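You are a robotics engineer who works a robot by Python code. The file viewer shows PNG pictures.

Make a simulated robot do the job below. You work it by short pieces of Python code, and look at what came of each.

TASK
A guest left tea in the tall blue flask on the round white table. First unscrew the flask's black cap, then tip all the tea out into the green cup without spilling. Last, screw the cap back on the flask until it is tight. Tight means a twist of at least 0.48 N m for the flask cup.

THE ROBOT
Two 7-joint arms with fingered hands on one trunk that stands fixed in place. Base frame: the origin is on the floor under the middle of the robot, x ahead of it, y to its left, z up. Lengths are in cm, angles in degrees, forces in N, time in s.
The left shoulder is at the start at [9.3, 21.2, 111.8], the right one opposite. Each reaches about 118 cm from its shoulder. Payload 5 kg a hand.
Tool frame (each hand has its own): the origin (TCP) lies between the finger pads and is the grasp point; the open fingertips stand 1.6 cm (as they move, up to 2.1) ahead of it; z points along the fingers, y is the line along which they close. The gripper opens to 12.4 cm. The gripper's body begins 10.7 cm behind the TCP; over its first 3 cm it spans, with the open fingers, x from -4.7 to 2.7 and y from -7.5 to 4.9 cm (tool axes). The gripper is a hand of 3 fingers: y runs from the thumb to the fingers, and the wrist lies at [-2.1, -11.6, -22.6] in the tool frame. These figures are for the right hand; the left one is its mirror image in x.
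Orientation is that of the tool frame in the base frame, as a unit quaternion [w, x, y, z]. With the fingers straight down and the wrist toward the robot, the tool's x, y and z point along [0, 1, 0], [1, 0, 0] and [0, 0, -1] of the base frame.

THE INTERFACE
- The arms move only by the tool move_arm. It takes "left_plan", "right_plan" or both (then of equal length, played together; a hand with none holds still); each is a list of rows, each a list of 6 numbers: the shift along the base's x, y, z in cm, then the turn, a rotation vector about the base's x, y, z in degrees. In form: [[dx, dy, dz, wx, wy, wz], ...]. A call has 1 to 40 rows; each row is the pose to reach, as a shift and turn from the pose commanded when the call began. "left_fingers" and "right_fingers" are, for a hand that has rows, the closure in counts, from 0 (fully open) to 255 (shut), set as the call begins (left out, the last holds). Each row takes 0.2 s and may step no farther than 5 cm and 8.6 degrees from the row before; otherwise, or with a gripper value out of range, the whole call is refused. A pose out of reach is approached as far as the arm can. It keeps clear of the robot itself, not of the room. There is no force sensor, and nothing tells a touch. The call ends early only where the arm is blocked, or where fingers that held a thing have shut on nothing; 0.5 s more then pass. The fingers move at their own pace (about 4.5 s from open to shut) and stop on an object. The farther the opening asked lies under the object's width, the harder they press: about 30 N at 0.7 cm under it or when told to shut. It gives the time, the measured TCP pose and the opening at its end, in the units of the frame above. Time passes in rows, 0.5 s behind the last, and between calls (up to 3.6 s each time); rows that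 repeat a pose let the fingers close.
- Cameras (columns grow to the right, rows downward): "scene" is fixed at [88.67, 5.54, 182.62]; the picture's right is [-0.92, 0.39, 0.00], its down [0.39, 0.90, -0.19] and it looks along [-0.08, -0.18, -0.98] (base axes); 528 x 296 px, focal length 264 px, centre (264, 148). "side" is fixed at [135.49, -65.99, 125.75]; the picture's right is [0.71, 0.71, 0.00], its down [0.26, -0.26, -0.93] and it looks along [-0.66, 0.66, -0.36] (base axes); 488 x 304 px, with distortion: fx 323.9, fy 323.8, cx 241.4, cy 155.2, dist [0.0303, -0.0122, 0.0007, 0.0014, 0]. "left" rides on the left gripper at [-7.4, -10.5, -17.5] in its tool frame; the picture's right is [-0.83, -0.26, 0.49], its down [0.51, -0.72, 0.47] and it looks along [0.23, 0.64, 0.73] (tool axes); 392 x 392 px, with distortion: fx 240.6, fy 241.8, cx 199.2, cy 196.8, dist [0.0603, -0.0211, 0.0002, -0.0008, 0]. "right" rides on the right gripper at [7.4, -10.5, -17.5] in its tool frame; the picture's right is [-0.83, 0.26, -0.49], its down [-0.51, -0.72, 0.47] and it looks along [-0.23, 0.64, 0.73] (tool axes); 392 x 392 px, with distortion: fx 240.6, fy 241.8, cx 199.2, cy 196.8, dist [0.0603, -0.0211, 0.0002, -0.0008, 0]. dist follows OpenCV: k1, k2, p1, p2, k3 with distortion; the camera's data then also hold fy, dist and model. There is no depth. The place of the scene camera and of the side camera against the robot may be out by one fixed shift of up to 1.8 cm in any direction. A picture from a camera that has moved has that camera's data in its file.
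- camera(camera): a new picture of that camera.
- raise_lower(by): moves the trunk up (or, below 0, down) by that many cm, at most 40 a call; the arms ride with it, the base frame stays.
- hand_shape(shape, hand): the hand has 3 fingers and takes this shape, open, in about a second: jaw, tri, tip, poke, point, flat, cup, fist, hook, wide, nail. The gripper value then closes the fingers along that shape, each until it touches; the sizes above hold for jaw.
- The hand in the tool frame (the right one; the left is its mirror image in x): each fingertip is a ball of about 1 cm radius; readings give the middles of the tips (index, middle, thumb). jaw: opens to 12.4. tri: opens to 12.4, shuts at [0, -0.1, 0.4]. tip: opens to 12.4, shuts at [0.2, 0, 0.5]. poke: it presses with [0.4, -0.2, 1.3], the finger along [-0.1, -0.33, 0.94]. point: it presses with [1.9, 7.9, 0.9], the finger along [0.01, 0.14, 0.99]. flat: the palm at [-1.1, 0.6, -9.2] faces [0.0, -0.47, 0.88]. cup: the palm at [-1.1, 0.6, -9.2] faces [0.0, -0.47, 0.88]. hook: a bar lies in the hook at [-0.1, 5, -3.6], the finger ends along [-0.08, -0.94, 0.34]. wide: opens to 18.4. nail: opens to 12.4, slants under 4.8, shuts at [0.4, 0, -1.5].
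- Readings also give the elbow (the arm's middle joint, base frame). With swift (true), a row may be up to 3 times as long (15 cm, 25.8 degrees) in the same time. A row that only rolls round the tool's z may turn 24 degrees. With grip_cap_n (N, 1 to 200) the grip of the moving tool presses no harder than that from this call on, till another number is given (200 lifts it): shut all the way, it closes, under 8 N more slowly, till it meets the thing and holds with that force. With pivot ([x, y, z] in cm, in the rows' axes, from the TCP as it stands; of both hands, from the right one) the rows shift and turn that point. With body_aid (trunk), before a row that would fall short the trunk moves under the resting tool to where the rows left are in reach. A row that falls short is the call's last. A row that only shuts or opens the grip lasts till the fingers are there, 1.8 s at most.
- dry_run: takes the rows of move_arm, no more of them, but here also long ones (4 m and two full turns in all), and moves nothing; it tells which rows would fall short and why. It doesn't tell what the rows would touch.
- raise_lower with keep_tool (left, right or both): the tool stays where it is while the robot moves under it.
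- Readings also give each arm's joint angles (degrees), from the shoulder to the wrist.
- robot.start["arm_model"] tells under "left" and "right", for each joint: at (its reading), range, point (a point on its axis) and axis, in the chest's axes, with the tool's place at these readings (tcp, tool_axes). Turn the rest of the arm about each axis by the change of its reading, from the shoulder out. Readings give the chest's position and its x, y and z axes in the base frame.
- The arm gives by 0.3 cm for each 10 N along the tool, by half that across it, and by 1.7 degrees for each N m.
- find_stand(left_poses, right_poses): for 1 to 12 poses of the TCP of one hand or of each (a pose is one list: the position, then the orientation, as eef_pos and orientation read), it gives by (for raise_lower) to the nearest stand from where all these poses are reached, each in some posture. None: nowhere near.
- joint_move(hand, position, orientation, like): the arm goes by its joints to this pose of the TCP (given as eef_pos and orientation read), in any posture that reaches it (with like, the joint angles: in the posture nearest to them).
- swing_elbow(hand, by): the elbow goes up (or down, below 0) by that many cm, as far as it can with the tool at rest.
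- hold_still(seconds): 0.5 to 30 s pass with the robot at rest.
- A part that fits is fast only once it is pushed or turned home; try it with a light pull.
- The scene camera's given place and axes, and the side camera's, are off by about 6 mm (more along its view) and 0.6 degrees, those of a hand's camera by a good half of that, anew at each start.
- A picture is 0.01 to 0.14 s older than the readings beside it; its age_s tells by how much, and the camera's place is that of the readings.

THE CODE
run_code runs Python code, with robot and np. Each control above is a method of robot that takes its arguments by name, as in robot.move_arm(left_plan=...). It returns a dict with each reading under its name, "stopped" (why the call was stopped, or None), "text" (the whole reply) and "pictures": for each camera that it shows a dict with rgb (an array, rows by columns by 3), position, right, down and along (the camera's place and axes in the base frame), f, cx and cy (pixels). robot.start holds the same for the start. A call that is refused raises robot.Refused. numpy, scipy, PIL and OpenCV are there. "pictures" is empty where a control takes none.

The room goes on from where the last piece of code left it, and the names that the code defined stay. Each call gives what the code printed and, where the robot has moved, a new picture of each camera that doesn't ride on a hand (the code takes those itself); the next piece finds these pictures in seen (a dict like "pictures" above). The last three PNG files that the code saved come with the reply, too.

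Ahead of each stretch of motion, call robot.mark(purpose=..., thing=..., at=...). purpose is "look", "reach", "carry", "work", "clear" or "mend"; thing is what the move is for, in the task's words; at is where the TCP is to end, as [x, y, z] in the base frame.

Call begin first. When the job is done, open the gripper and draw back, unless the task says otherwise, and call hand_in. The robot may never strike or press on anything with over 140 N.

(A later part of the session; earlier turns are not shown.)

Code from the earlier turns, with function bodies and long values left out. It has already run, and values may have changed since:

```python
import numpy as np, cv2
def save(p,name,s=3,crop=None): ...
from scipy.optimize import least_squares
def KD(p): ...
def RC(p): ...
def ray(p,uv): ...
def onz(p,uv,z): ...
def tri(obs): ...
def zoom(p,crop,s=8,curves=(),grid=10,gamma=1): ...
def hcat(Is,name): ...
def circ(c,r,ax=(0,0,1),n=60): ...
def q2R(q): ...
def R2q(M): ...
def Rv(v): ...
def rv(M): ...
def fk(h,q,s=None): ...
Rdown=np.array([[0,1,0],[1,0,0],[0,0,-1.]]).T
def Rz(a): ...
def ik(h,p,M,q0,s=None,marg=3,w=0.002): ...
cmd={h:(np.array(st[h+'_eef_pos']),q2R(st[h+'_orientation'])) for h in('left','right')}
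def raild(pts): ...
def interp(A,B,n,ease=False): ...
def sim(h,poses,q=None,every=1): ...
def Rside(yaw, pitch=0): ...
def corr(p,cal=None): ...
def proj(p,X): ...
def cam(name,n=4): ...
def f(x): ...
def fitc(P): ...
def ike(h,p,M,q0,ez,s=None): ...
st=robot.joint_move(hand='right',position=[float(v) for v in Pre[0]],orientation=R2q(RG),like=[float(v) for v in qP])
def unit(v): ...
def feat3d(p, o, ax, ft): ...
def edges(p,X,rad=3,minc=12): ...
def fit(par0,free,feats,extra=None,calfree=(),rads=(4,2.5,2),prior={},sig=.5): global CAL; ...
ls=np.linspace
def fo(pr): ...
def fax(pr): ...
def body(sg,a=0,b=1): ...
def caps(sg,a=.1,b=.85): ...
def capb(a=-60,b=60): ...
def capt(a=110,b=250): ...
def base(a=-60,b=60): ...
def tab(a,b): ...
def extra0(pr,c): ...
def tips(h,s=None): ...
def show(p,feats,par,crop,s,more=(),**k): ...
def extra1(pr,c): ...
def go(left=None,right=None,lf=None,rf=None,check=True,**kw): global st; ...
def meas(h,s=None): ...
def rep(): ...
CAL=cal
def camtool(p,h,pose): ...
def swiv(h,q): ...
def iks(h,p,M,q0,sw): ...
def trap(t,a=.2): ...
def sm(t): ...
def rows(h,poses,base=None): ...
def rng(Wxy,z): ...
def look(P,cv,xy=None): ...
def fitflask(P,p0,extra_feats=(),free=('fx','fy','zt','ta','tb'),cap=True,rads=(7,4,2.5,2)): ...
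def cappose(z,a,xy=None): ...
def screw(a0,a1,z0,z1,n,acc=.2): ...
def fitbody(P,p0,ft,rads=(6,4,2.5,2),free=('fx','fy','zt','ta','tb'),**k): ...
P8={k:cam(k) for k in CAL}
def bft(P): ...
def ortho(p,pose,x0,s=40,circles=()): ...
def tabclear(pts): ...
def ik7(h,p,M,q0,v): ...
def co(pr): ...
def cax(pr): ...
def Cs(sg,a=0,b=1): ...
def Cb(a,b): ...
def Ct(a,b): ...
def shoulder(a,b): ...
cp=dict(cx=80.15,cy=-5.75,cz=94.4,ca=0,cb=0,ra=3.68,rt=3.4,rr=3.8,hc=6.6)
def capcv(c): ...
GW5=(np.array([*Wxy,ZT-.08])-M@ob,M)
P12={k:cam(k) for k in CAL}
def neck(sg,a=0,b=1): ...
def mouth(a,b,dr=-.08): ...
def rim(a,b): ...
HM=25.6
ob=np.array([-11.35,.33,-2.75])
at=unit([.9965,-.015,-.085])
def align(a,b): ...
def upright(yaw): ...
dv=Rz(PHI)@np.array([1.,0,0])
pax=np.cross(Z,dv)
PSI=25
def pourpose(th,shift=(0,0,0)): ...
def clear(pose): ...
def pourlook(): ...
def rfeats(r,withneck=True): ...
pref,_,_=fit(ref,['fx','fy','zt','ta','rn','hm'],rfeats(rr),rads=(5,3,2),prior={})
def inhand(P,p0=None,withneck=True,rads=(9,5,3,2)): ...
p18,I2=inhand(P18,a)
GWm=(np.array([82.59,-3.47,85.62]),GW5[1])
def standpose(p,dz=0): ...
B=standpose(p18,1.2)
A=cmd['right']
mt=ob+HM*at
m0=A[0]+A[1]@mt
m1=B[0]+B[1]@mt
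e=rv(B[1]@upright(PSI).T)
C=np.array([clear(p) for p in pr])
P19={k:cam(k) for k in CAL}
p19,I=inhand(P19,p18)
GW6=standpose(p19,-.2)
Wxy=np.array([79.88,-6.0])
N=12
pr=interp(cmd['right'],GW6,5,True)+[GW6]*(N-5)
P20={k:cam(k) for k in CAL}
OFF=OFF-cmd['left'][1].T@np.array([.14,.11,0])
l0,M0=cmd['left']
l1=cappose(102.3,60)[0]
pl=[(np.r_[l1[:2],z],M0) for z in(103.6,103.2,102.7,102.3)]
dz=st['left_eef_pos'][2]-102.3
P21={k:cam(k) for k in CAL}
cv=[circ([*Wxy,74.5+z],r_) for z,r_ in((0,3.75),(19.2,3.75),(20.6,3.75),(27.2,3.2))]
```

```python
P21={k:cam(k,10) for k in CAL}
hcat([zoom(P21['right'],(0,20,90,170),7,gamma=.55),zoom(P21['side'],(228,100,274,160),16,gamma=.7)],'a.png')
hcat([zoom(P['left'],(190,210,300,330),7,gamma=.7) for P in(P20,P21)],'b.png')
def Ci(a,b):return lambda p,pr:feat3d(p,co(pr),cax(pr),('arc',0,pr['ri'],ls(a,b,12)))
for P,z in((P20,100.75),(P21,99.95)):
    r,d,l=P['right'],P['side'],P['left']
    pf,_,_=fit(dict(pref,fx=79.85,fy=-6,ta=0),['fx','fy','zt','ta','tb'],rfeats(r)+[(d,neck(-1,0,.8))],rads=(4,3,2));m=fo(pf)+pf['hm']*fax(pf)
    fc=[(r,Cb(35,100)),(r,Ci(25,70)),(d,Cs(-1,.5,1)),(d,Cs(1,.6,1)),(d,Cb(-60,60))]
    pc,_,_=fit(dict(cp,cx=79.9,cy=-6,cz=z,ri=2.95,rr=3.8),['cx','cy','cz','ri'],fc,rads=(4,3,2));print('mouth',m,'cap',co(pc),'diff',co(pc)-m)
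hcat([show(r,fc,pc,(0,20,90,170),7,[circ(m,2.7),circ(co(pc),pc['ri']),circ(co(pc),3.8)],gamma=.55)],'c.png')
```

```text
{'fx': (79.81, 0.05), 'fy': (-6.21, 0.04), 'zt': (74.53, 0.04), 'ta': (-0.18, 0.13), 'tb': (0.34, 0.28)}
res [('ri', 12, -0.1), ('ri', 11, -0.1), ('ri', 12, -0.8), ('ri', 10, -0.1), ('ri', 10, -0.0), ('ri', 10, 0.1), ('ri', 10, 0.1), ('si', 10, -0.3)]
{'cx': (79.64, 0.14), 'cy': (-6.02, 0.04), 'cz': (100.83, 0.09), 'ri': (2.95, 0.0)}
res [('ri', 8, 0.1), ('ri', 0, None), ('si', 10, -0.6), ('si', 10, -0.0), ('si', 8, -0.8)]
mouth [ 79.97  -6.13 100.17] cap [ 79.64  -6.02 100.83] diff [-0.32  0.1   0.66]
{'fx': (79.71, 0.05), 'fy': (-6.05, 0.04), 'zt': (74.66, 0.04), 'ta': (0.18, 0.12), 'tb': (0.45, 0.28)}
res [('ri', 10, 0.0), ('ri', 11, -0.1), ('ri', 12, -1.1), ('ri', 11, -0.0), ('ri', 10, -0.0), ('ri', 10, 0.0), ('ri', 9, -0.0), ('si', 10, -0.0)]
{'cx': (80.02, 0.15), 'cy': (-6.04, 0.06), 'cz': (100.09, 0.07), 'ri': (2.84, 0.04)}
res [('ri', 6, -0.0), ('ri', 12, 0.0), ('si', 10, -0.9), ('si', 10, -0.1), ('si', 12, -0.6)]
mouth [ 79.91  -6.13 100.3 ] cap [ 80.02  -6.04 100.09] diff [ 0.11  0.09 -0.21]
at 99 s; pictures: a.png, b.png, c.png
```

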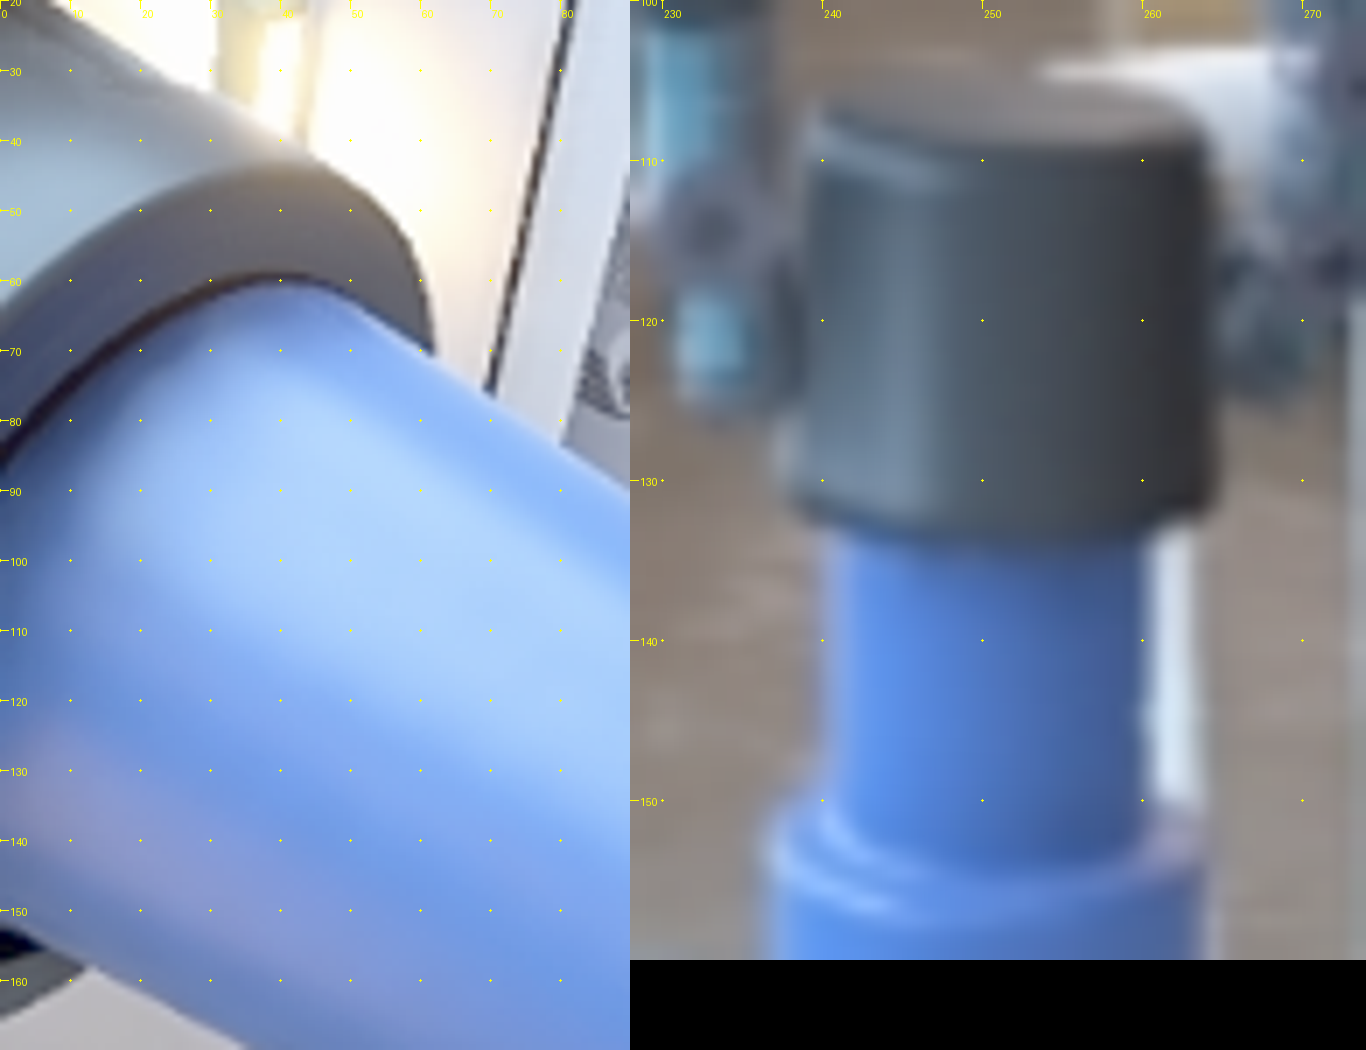

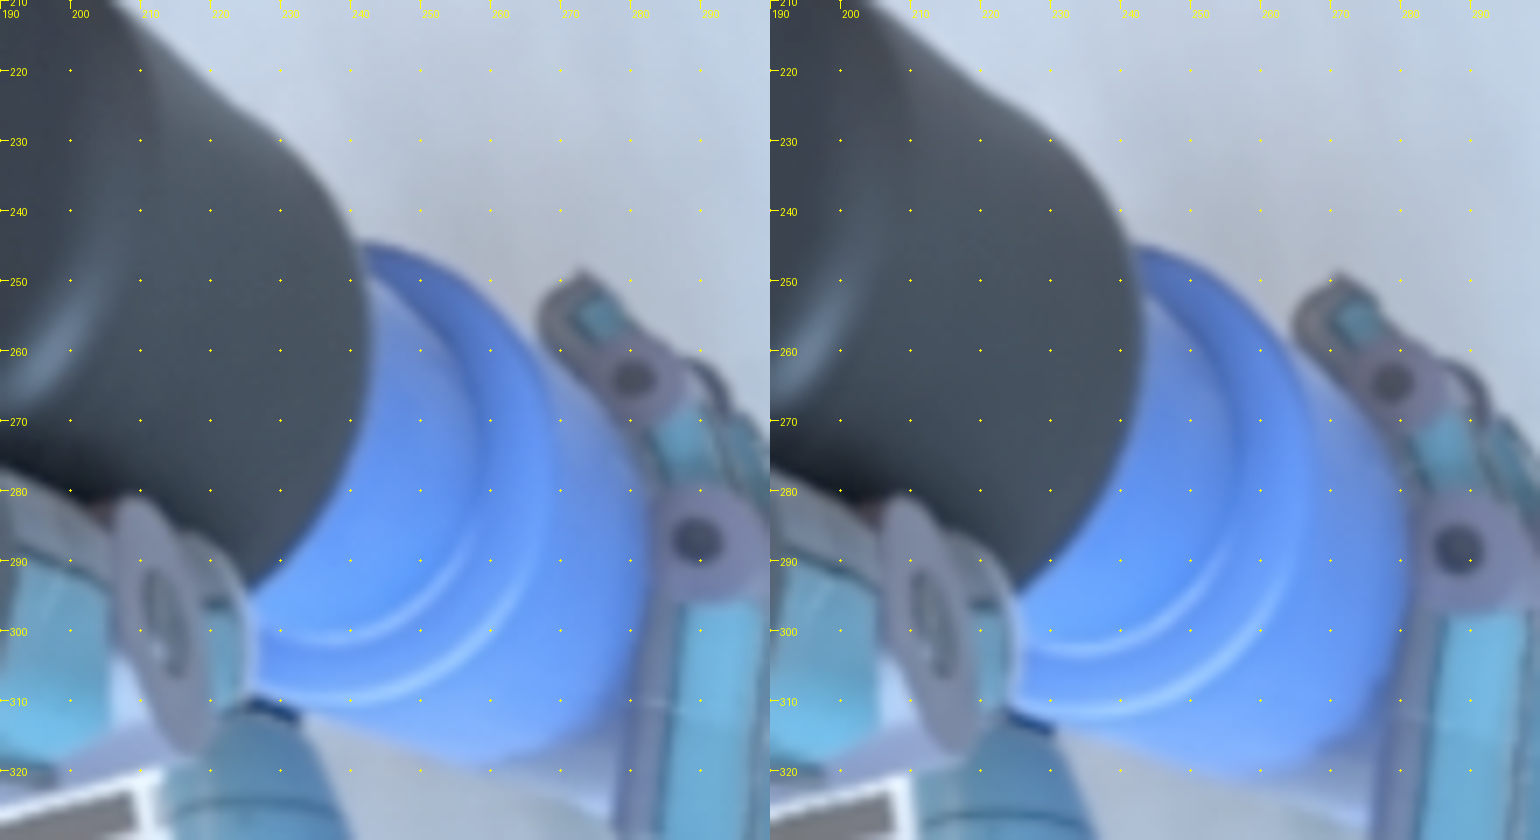

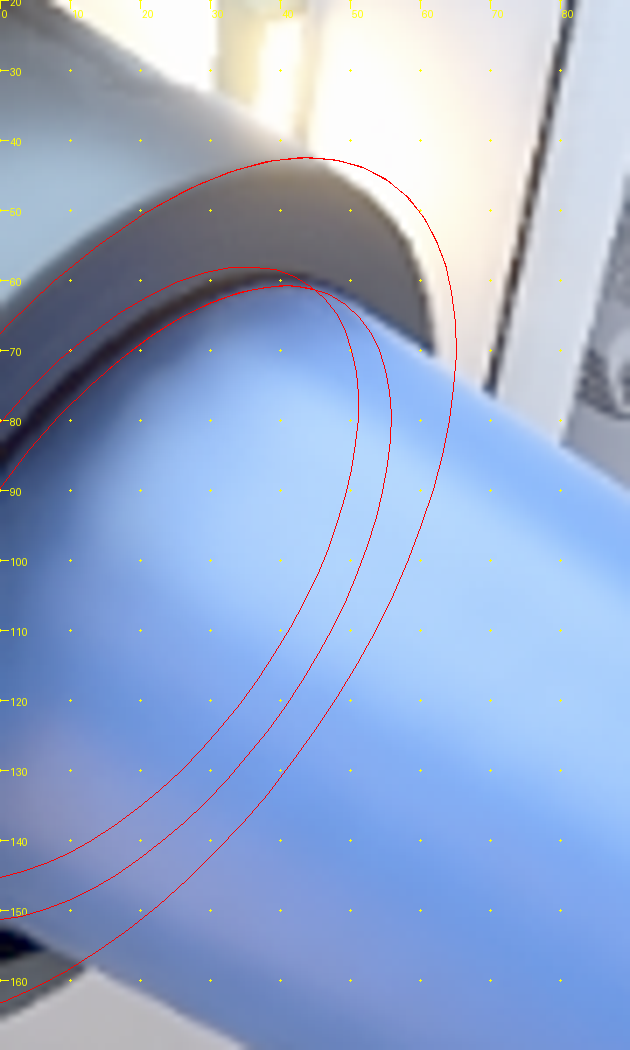

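```python
xy0=Wxy.copy();OFFn=np.array([.38,-.12,0]);xy0=(cmd['left'][0]+cmd['left'][1]@OFFn)[:2];OFF=OFFn
Wxy=xy0+[-.1,-.16];print(xy0,Wxy)
pl=[cappose(z,a,xy0+(Wxy-xy0)*s) for z,a,s in((102.6,61,.1),(102.65,64,.5),(102.6,67,.9),(102.45,69,1),(102.25,70,1))]
robot.mark(purpose='mend',thing="flask's black cap",at=[float(v) for v in pl[-1][0]])
go(left=pl)
P22={k:cam(k,6) for k in CAL}
hcat([zoom(P22['right'],(0,20,90,180),7,gamma=.55),zoom(P22['side'],(228,100,274,160),16,gamma=.7)],'a.png')
```

```text
[80.   -5.92] [79.9  -6.08]
t 100.5 stopped None
left [ 80.41  -5.93 102.13] dp [ 0.11  0.17 -0.12] dr [-0.11  0.02  0.08] w 5.87 q [ 148.    6. -107.   78.   90. -108.  134.] elb [ 54.  23. 130.] 
    tips [[-0.93, 3.89, 0.54], [1.53, 4.04, 0.51], [0.0, -4.54, 0.31]]
right [82.65 -3.62 85.88] dp [-0.04 -0.18  0.28] dr [0.16 0.41 0.26] w 4.54 q [ 55.  23. -37. 113. -31. -49. 146.] elb [ 27. -38.  71.] 
    tips [[0.89, 3.1, 0.29], [-1.5, 2.78, 0.28], [0.06, -2.68, 0.07]]
at 101 s; pictures: scene, side, a.png
```

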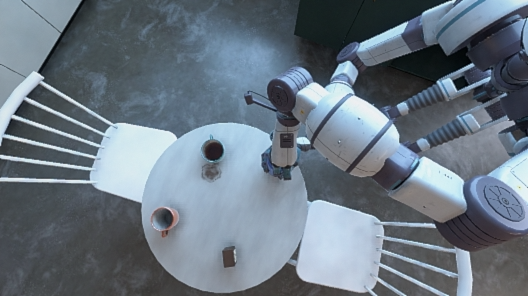

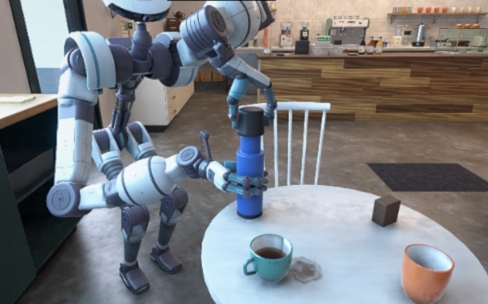

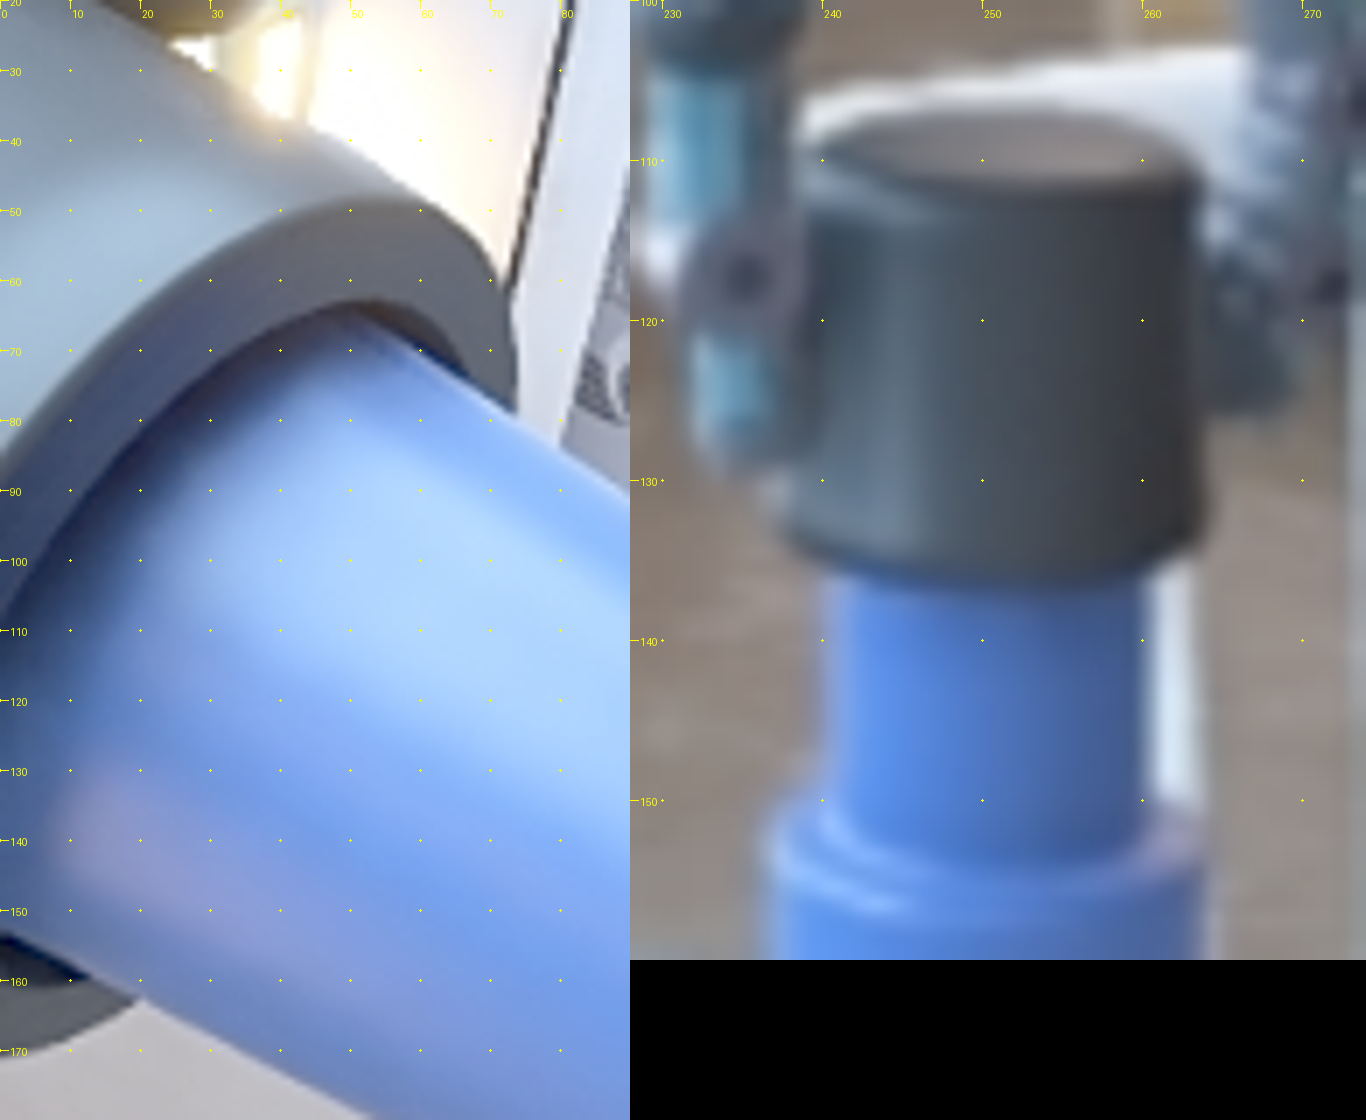

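```python
pl=screw(70,70,102.25,97.8,8,.3)
robot.mark(purpose='carry',thing="flask's black cap",at=[float(v) for v in pl[-1][0]])
go(left=pl)
P23={k:cam(k) for k in CAL};st23=st
look(P23,cv)
hcat([zoom(p['right'],(50,80,190,240),5,gamma=.7) for p in(P12,P23)],'c.png')
```

```text
t 102.4 stopped None
left [80.4  -6.1  97.83] dp [0.1  0.   0.03] dr [ 0.    0.   -0.04] w 5.86 q [ 145.    6. -109.   79.   89. -106.  136.] elb [ 54.  23. 128.] 
    tips [[-0.93, 3.89, 0.54], [1.53, 4.04, 0.51], [-0.09, -4.44, 0.25]]
right [82.54 -3.51 85.69] dp [-0.15 -0.07  0.09] dr [0.24 0.18 0.08] w 4.54 q [ 55.  23. -37. 113. -31. -49. 145.] elb [ 27. -38.  70.] 
    tips [[0.89, 3.1, 0.29], [-1.5, 2.78, 0.28], [0.06, -2.68, 0.07]]
at 102 s; pictures: scene, side, a.png, b.png, c.png
```

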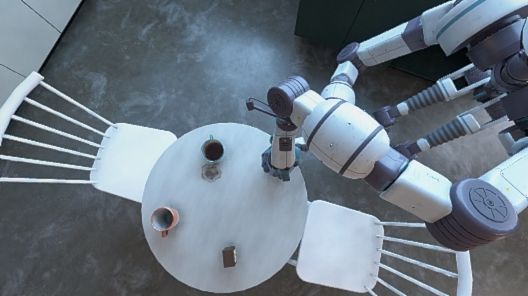

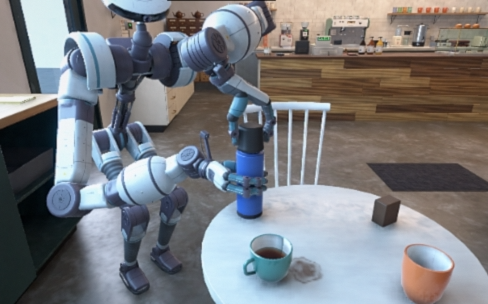

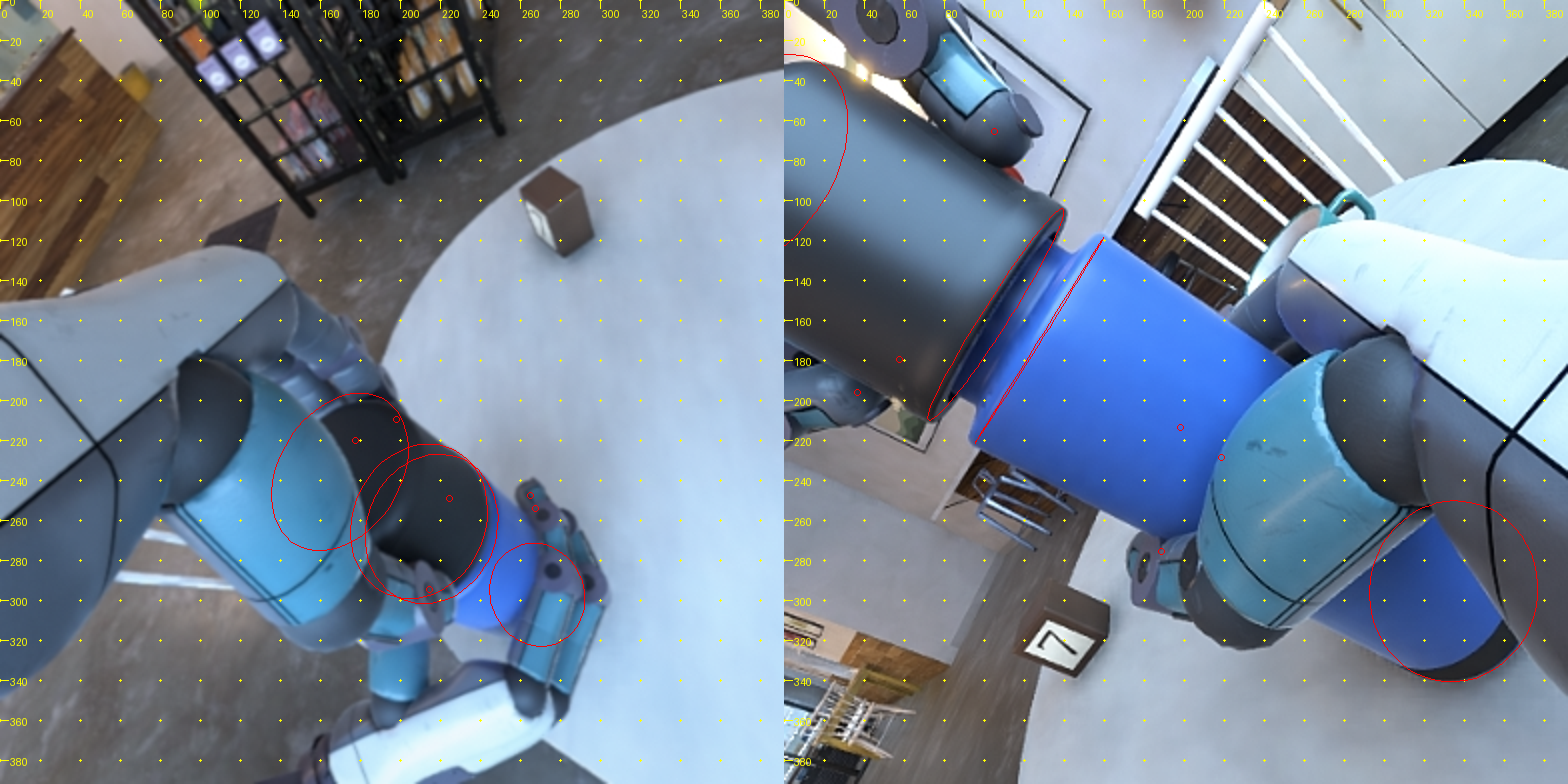

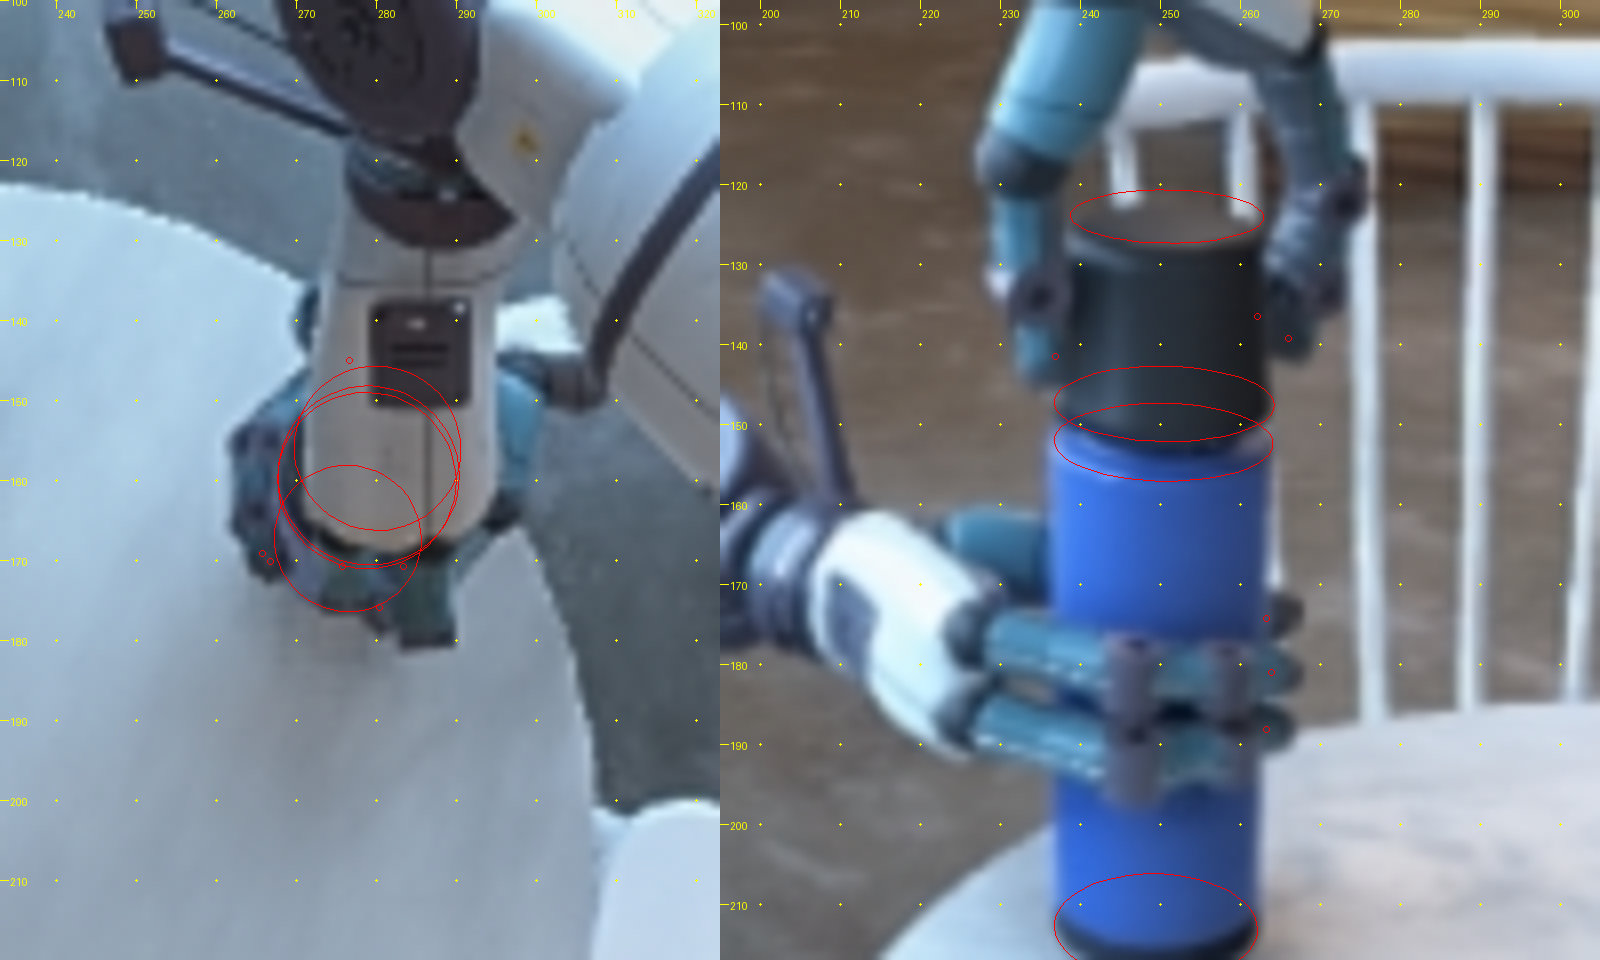

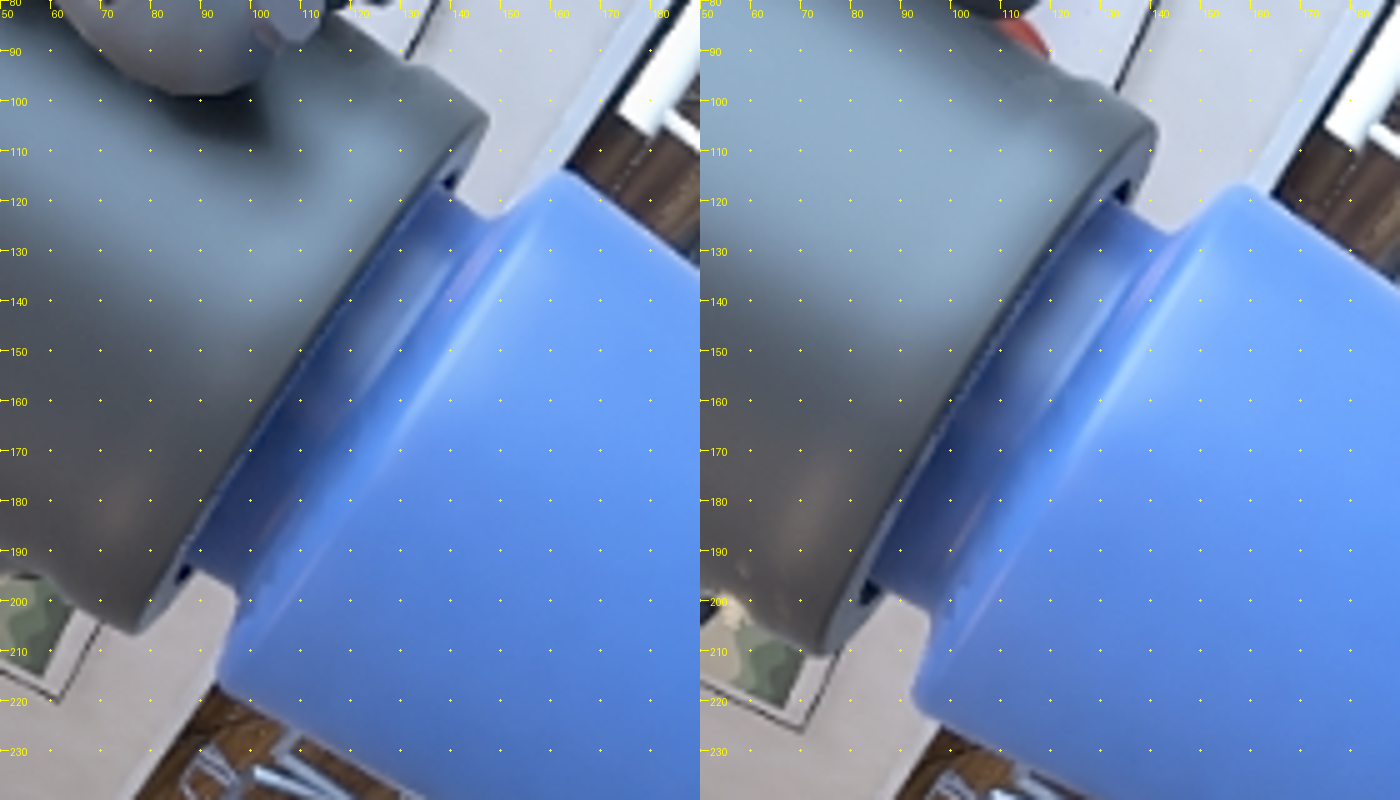

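```python
N=32;pl=[cappose(97.8-.1*sm(i/3)-.37*trap(i/N,.17),70-220*trap(i/N,.17)) for i in range(1,N+1)]
robot.mark(purpose='work',thing="flask's black cap",at=[float(v) for v in pl[-1][0]])
go(left=pl)
P24={k:cam(k) for k in CAL};st24=st
look(P24,cv)
hcat([zoom(p['right'],(50,80,190,240),5,gamma=.7) for p in(P8,P24)],'c.png')
```

```text
t 109.3 stopped None
left [79.6  -5.93 97.56] dp [-0.01 -0.11  0.23] dr [ 0.  0. -0.] w 5.86 q [ 127.   10.  -83.   54.  125. -105.  -98.] elb [ 57.  26. 115.] 
    tips [[-0.93, 3.89, 0.54], [1.53, 4.04, 0.51], [-0.03, -4.47, 0.32]]
right [82.52 -3.56 85.7 ] dp [-0.17 -0.12  0.1 ] dr [ 0.77  0.37 -0.01] w 4.52 q [ 54.  23. -37. 113. -31. -49. 146.] elb [ 27. -38.  71.] 
    tips [[1.0, 3.07, 0.27], [-1.65, 2.67, 0.31], [0.06, -2.68, 0.07]]
at 109 s; pictures: scene, side, a.png, b.png, c.png
```

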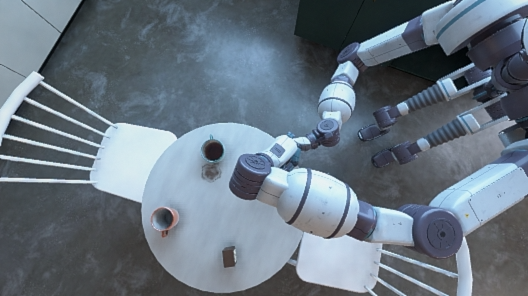

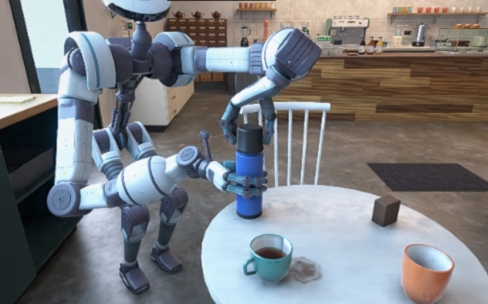

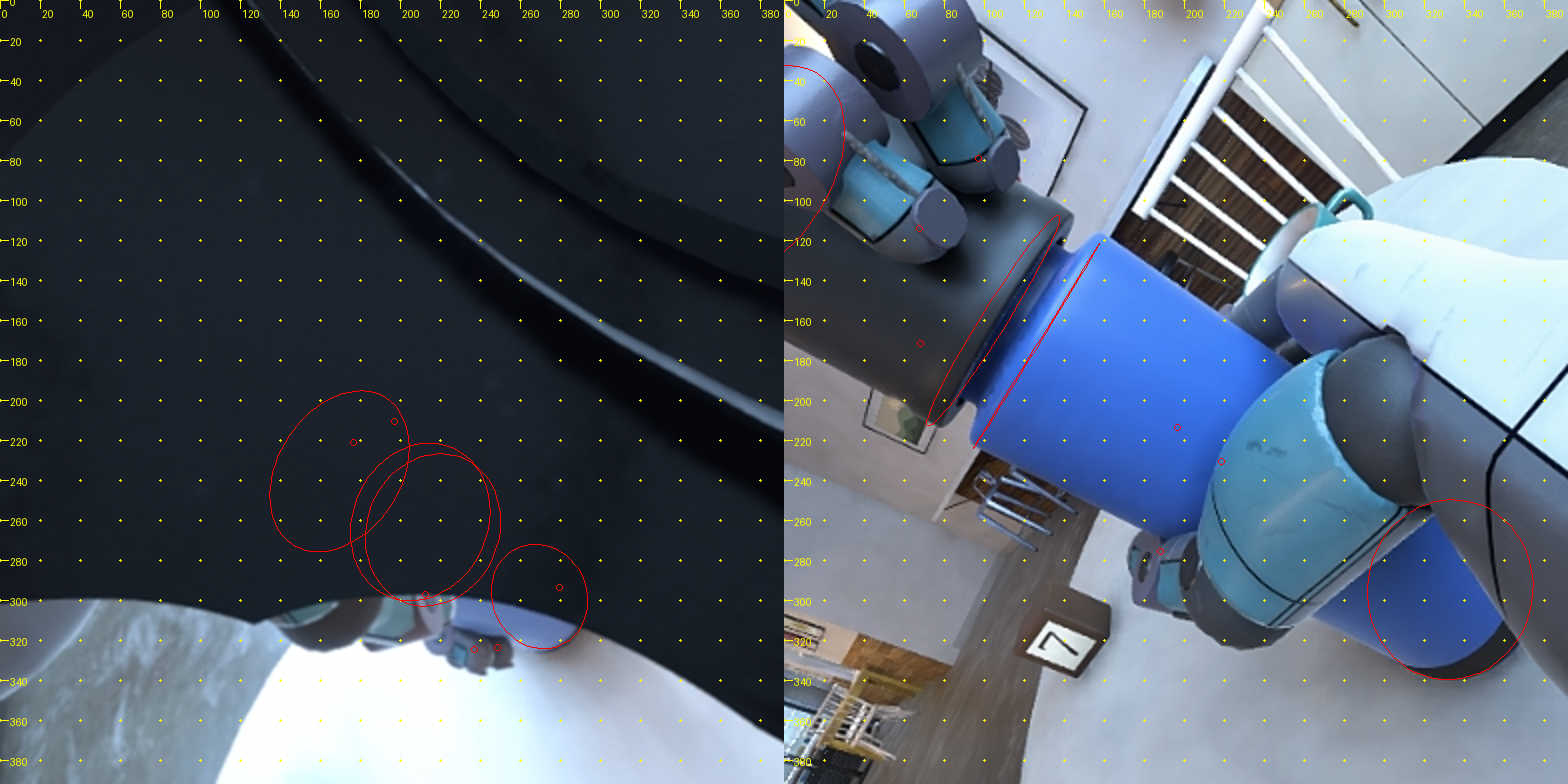

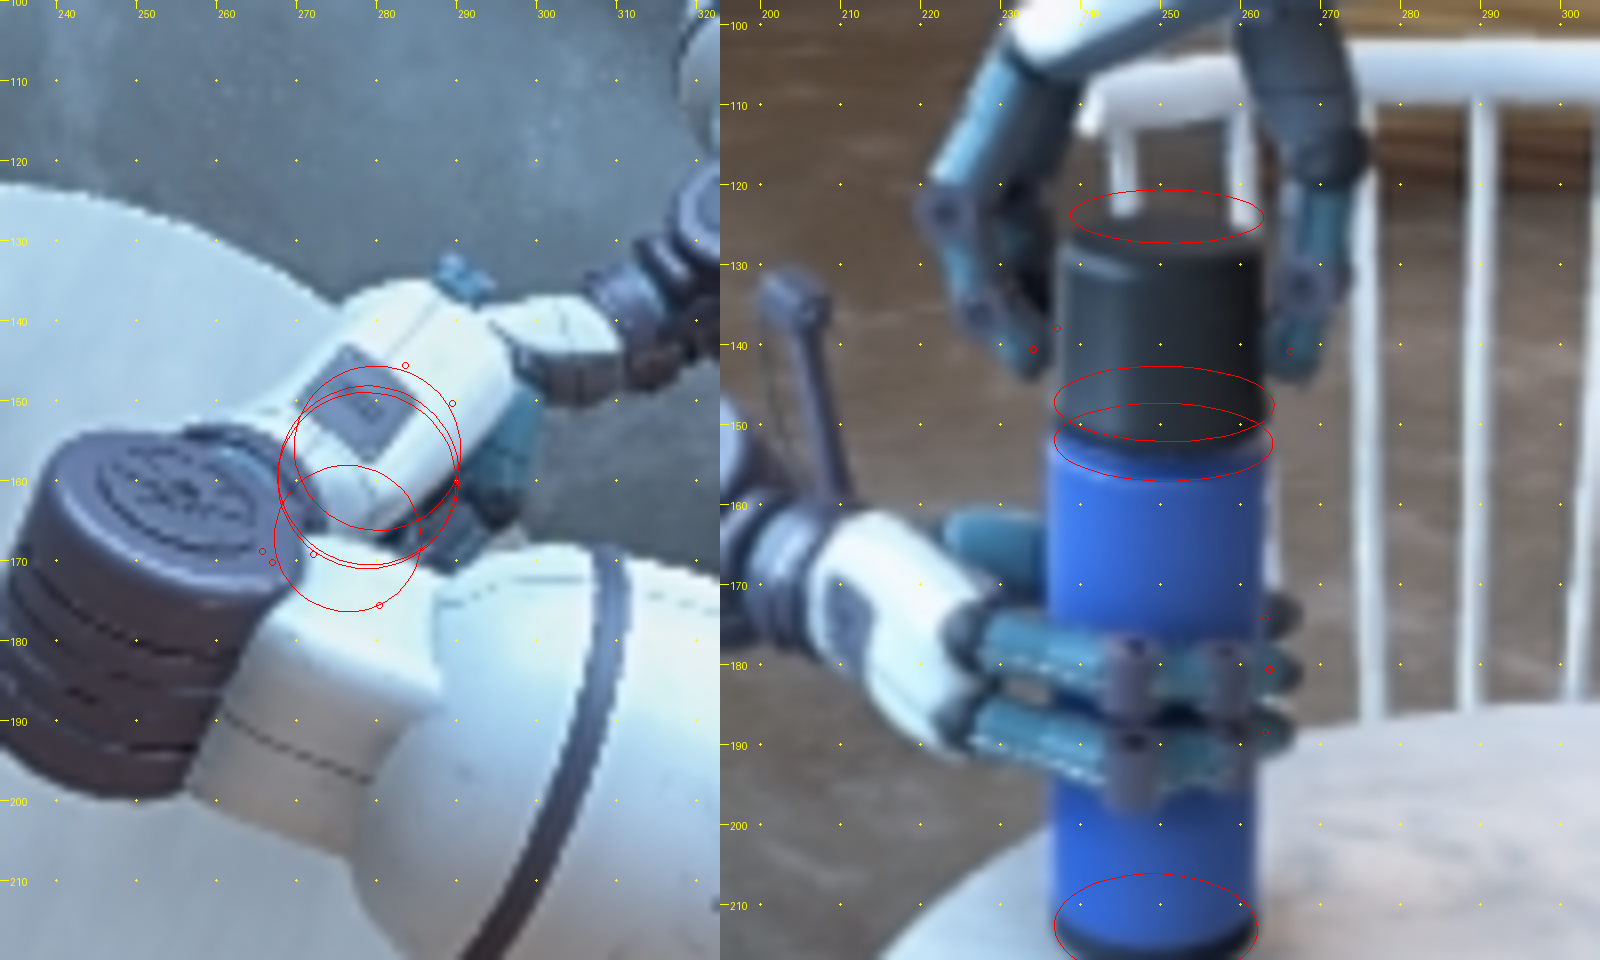

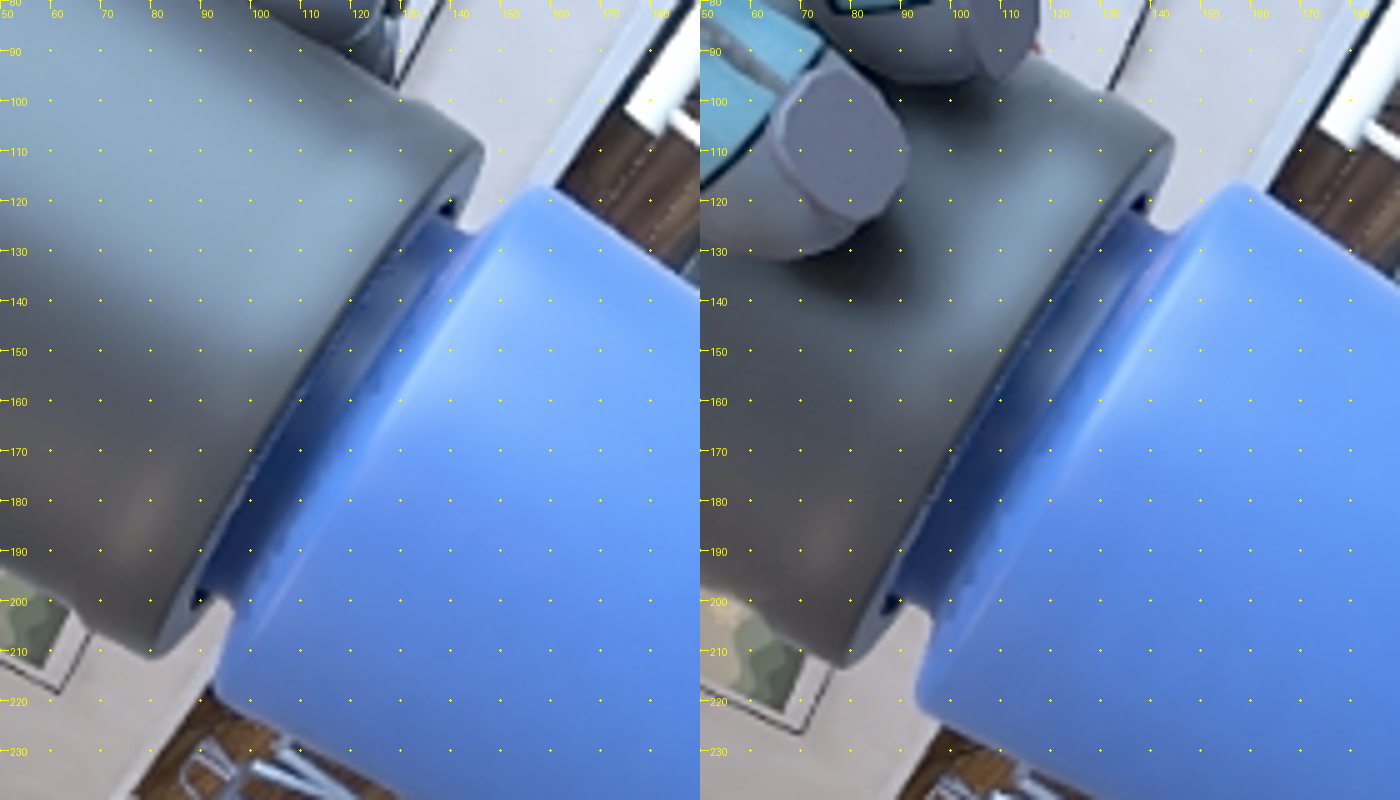

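```python
N=37;xy0=Wxy.copy();Wxy=np.array([79.85,-6.1])
pl=[cappose(97.33+.15*sm(i/4),-150+235*trap((i-3)/(N-3),.14),xy0+(Wxy-xy0)*sm(i/8)) for i in range(1,N+1)]
robot.mark(purpose='reach',thing="flask's black cap",at=[float(v) for v in pl[-1][0]])
go(left=pl,lf=62)
P25={k:cam(k) for k in CAL};st25=st
look(P25,cv)
def bgrot(Pa,Pb,mask=None,name='right'):
    a,b=[cv2.cvtColor(P[name]['rgb'],cv2.COLOR_RGB2GRAY) for P in(Pa,Pb)]
    m=np.zeros_like(a);m[5:80,190:385]=255;m[270:385,20:160]=255
    if mask is not None:m=mask
    p0=cv2.goodFeaturesToTrack(a,60,.02,5,mask=m);p1,ok,_=cv2.calcOpticalFlowPyrLK(a,b,p0,None,winSize=(15,15),maxLevel=2)
    ok=ok.ravel()>0;c=corr(Pa[name]);U=np.array([ray(c,u+.5) for u in p0[ok,0]]);V=np.array([ray(c,u+.5) for u in p1[ok,0]])
    dist=np.where(U[:,2]<-.2,45,np.where(p0[ok,0,1]<100,90,250))
    def f(x):
        Q=U*dist[:,None]-x[3:];Q/=np.linalg.norm(Q,axis=1)[:,None];return np.r_[((V@Rv(x[:3]).T-Q)*240).ravel(),x[3:]/.5]
    r=least_squares(f,np.zeros(6),loss='cauchy',f_scale=.4);return r.x,np.median((p1-p0)[ok,0],0)
print(bgrot(P25,P24),bgrot(P25,P23))
hcat([zoom(p['right'],(50,80,190,240),5,gamma=.7) for p in(P24,P25)],'c.png')
```

```text
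t 118.3 stopped None
left [80.34 -5.98 97.45] dp [ 0.1   0.03 -0.03] dr [ 0.01  0.34 -0.04] w 9.28 q [ 146.    2. -112.   72.   98. -109.  146.] elb [ 54.  20. 128.] 
    tips [[-0.76, 5.61, 0.51], [1.47, 5.73, 0.53], [0.0, -5.85, 0.25]]
right [82.55 -3.54 85.7 ] dp [-0.14 -0.1   0.1 ] dr [0.29 0.28 0.18] w 4.54 q [ 55.  23. -37. 113. -31. -49. 146.] elb [ 28. -38.  70.] 
    tips [[0.89, 3.12, 0.34], [-1.65, 2.67, 0.31], [0.06, -2.68, 0.07]]
(array([ 0.39,  0.07, -0.17, -0.02, -0.02, -0.01]), array([0.36, 0.83], dtype=float32)) (array([-0.08, -0.03, -0.1 , -0.01,  0.06, -0.02]), array([-0.42,  0.54], dtype=float32))
at 118 s; pictures: scene, side, a.png, b.png, c.png
```

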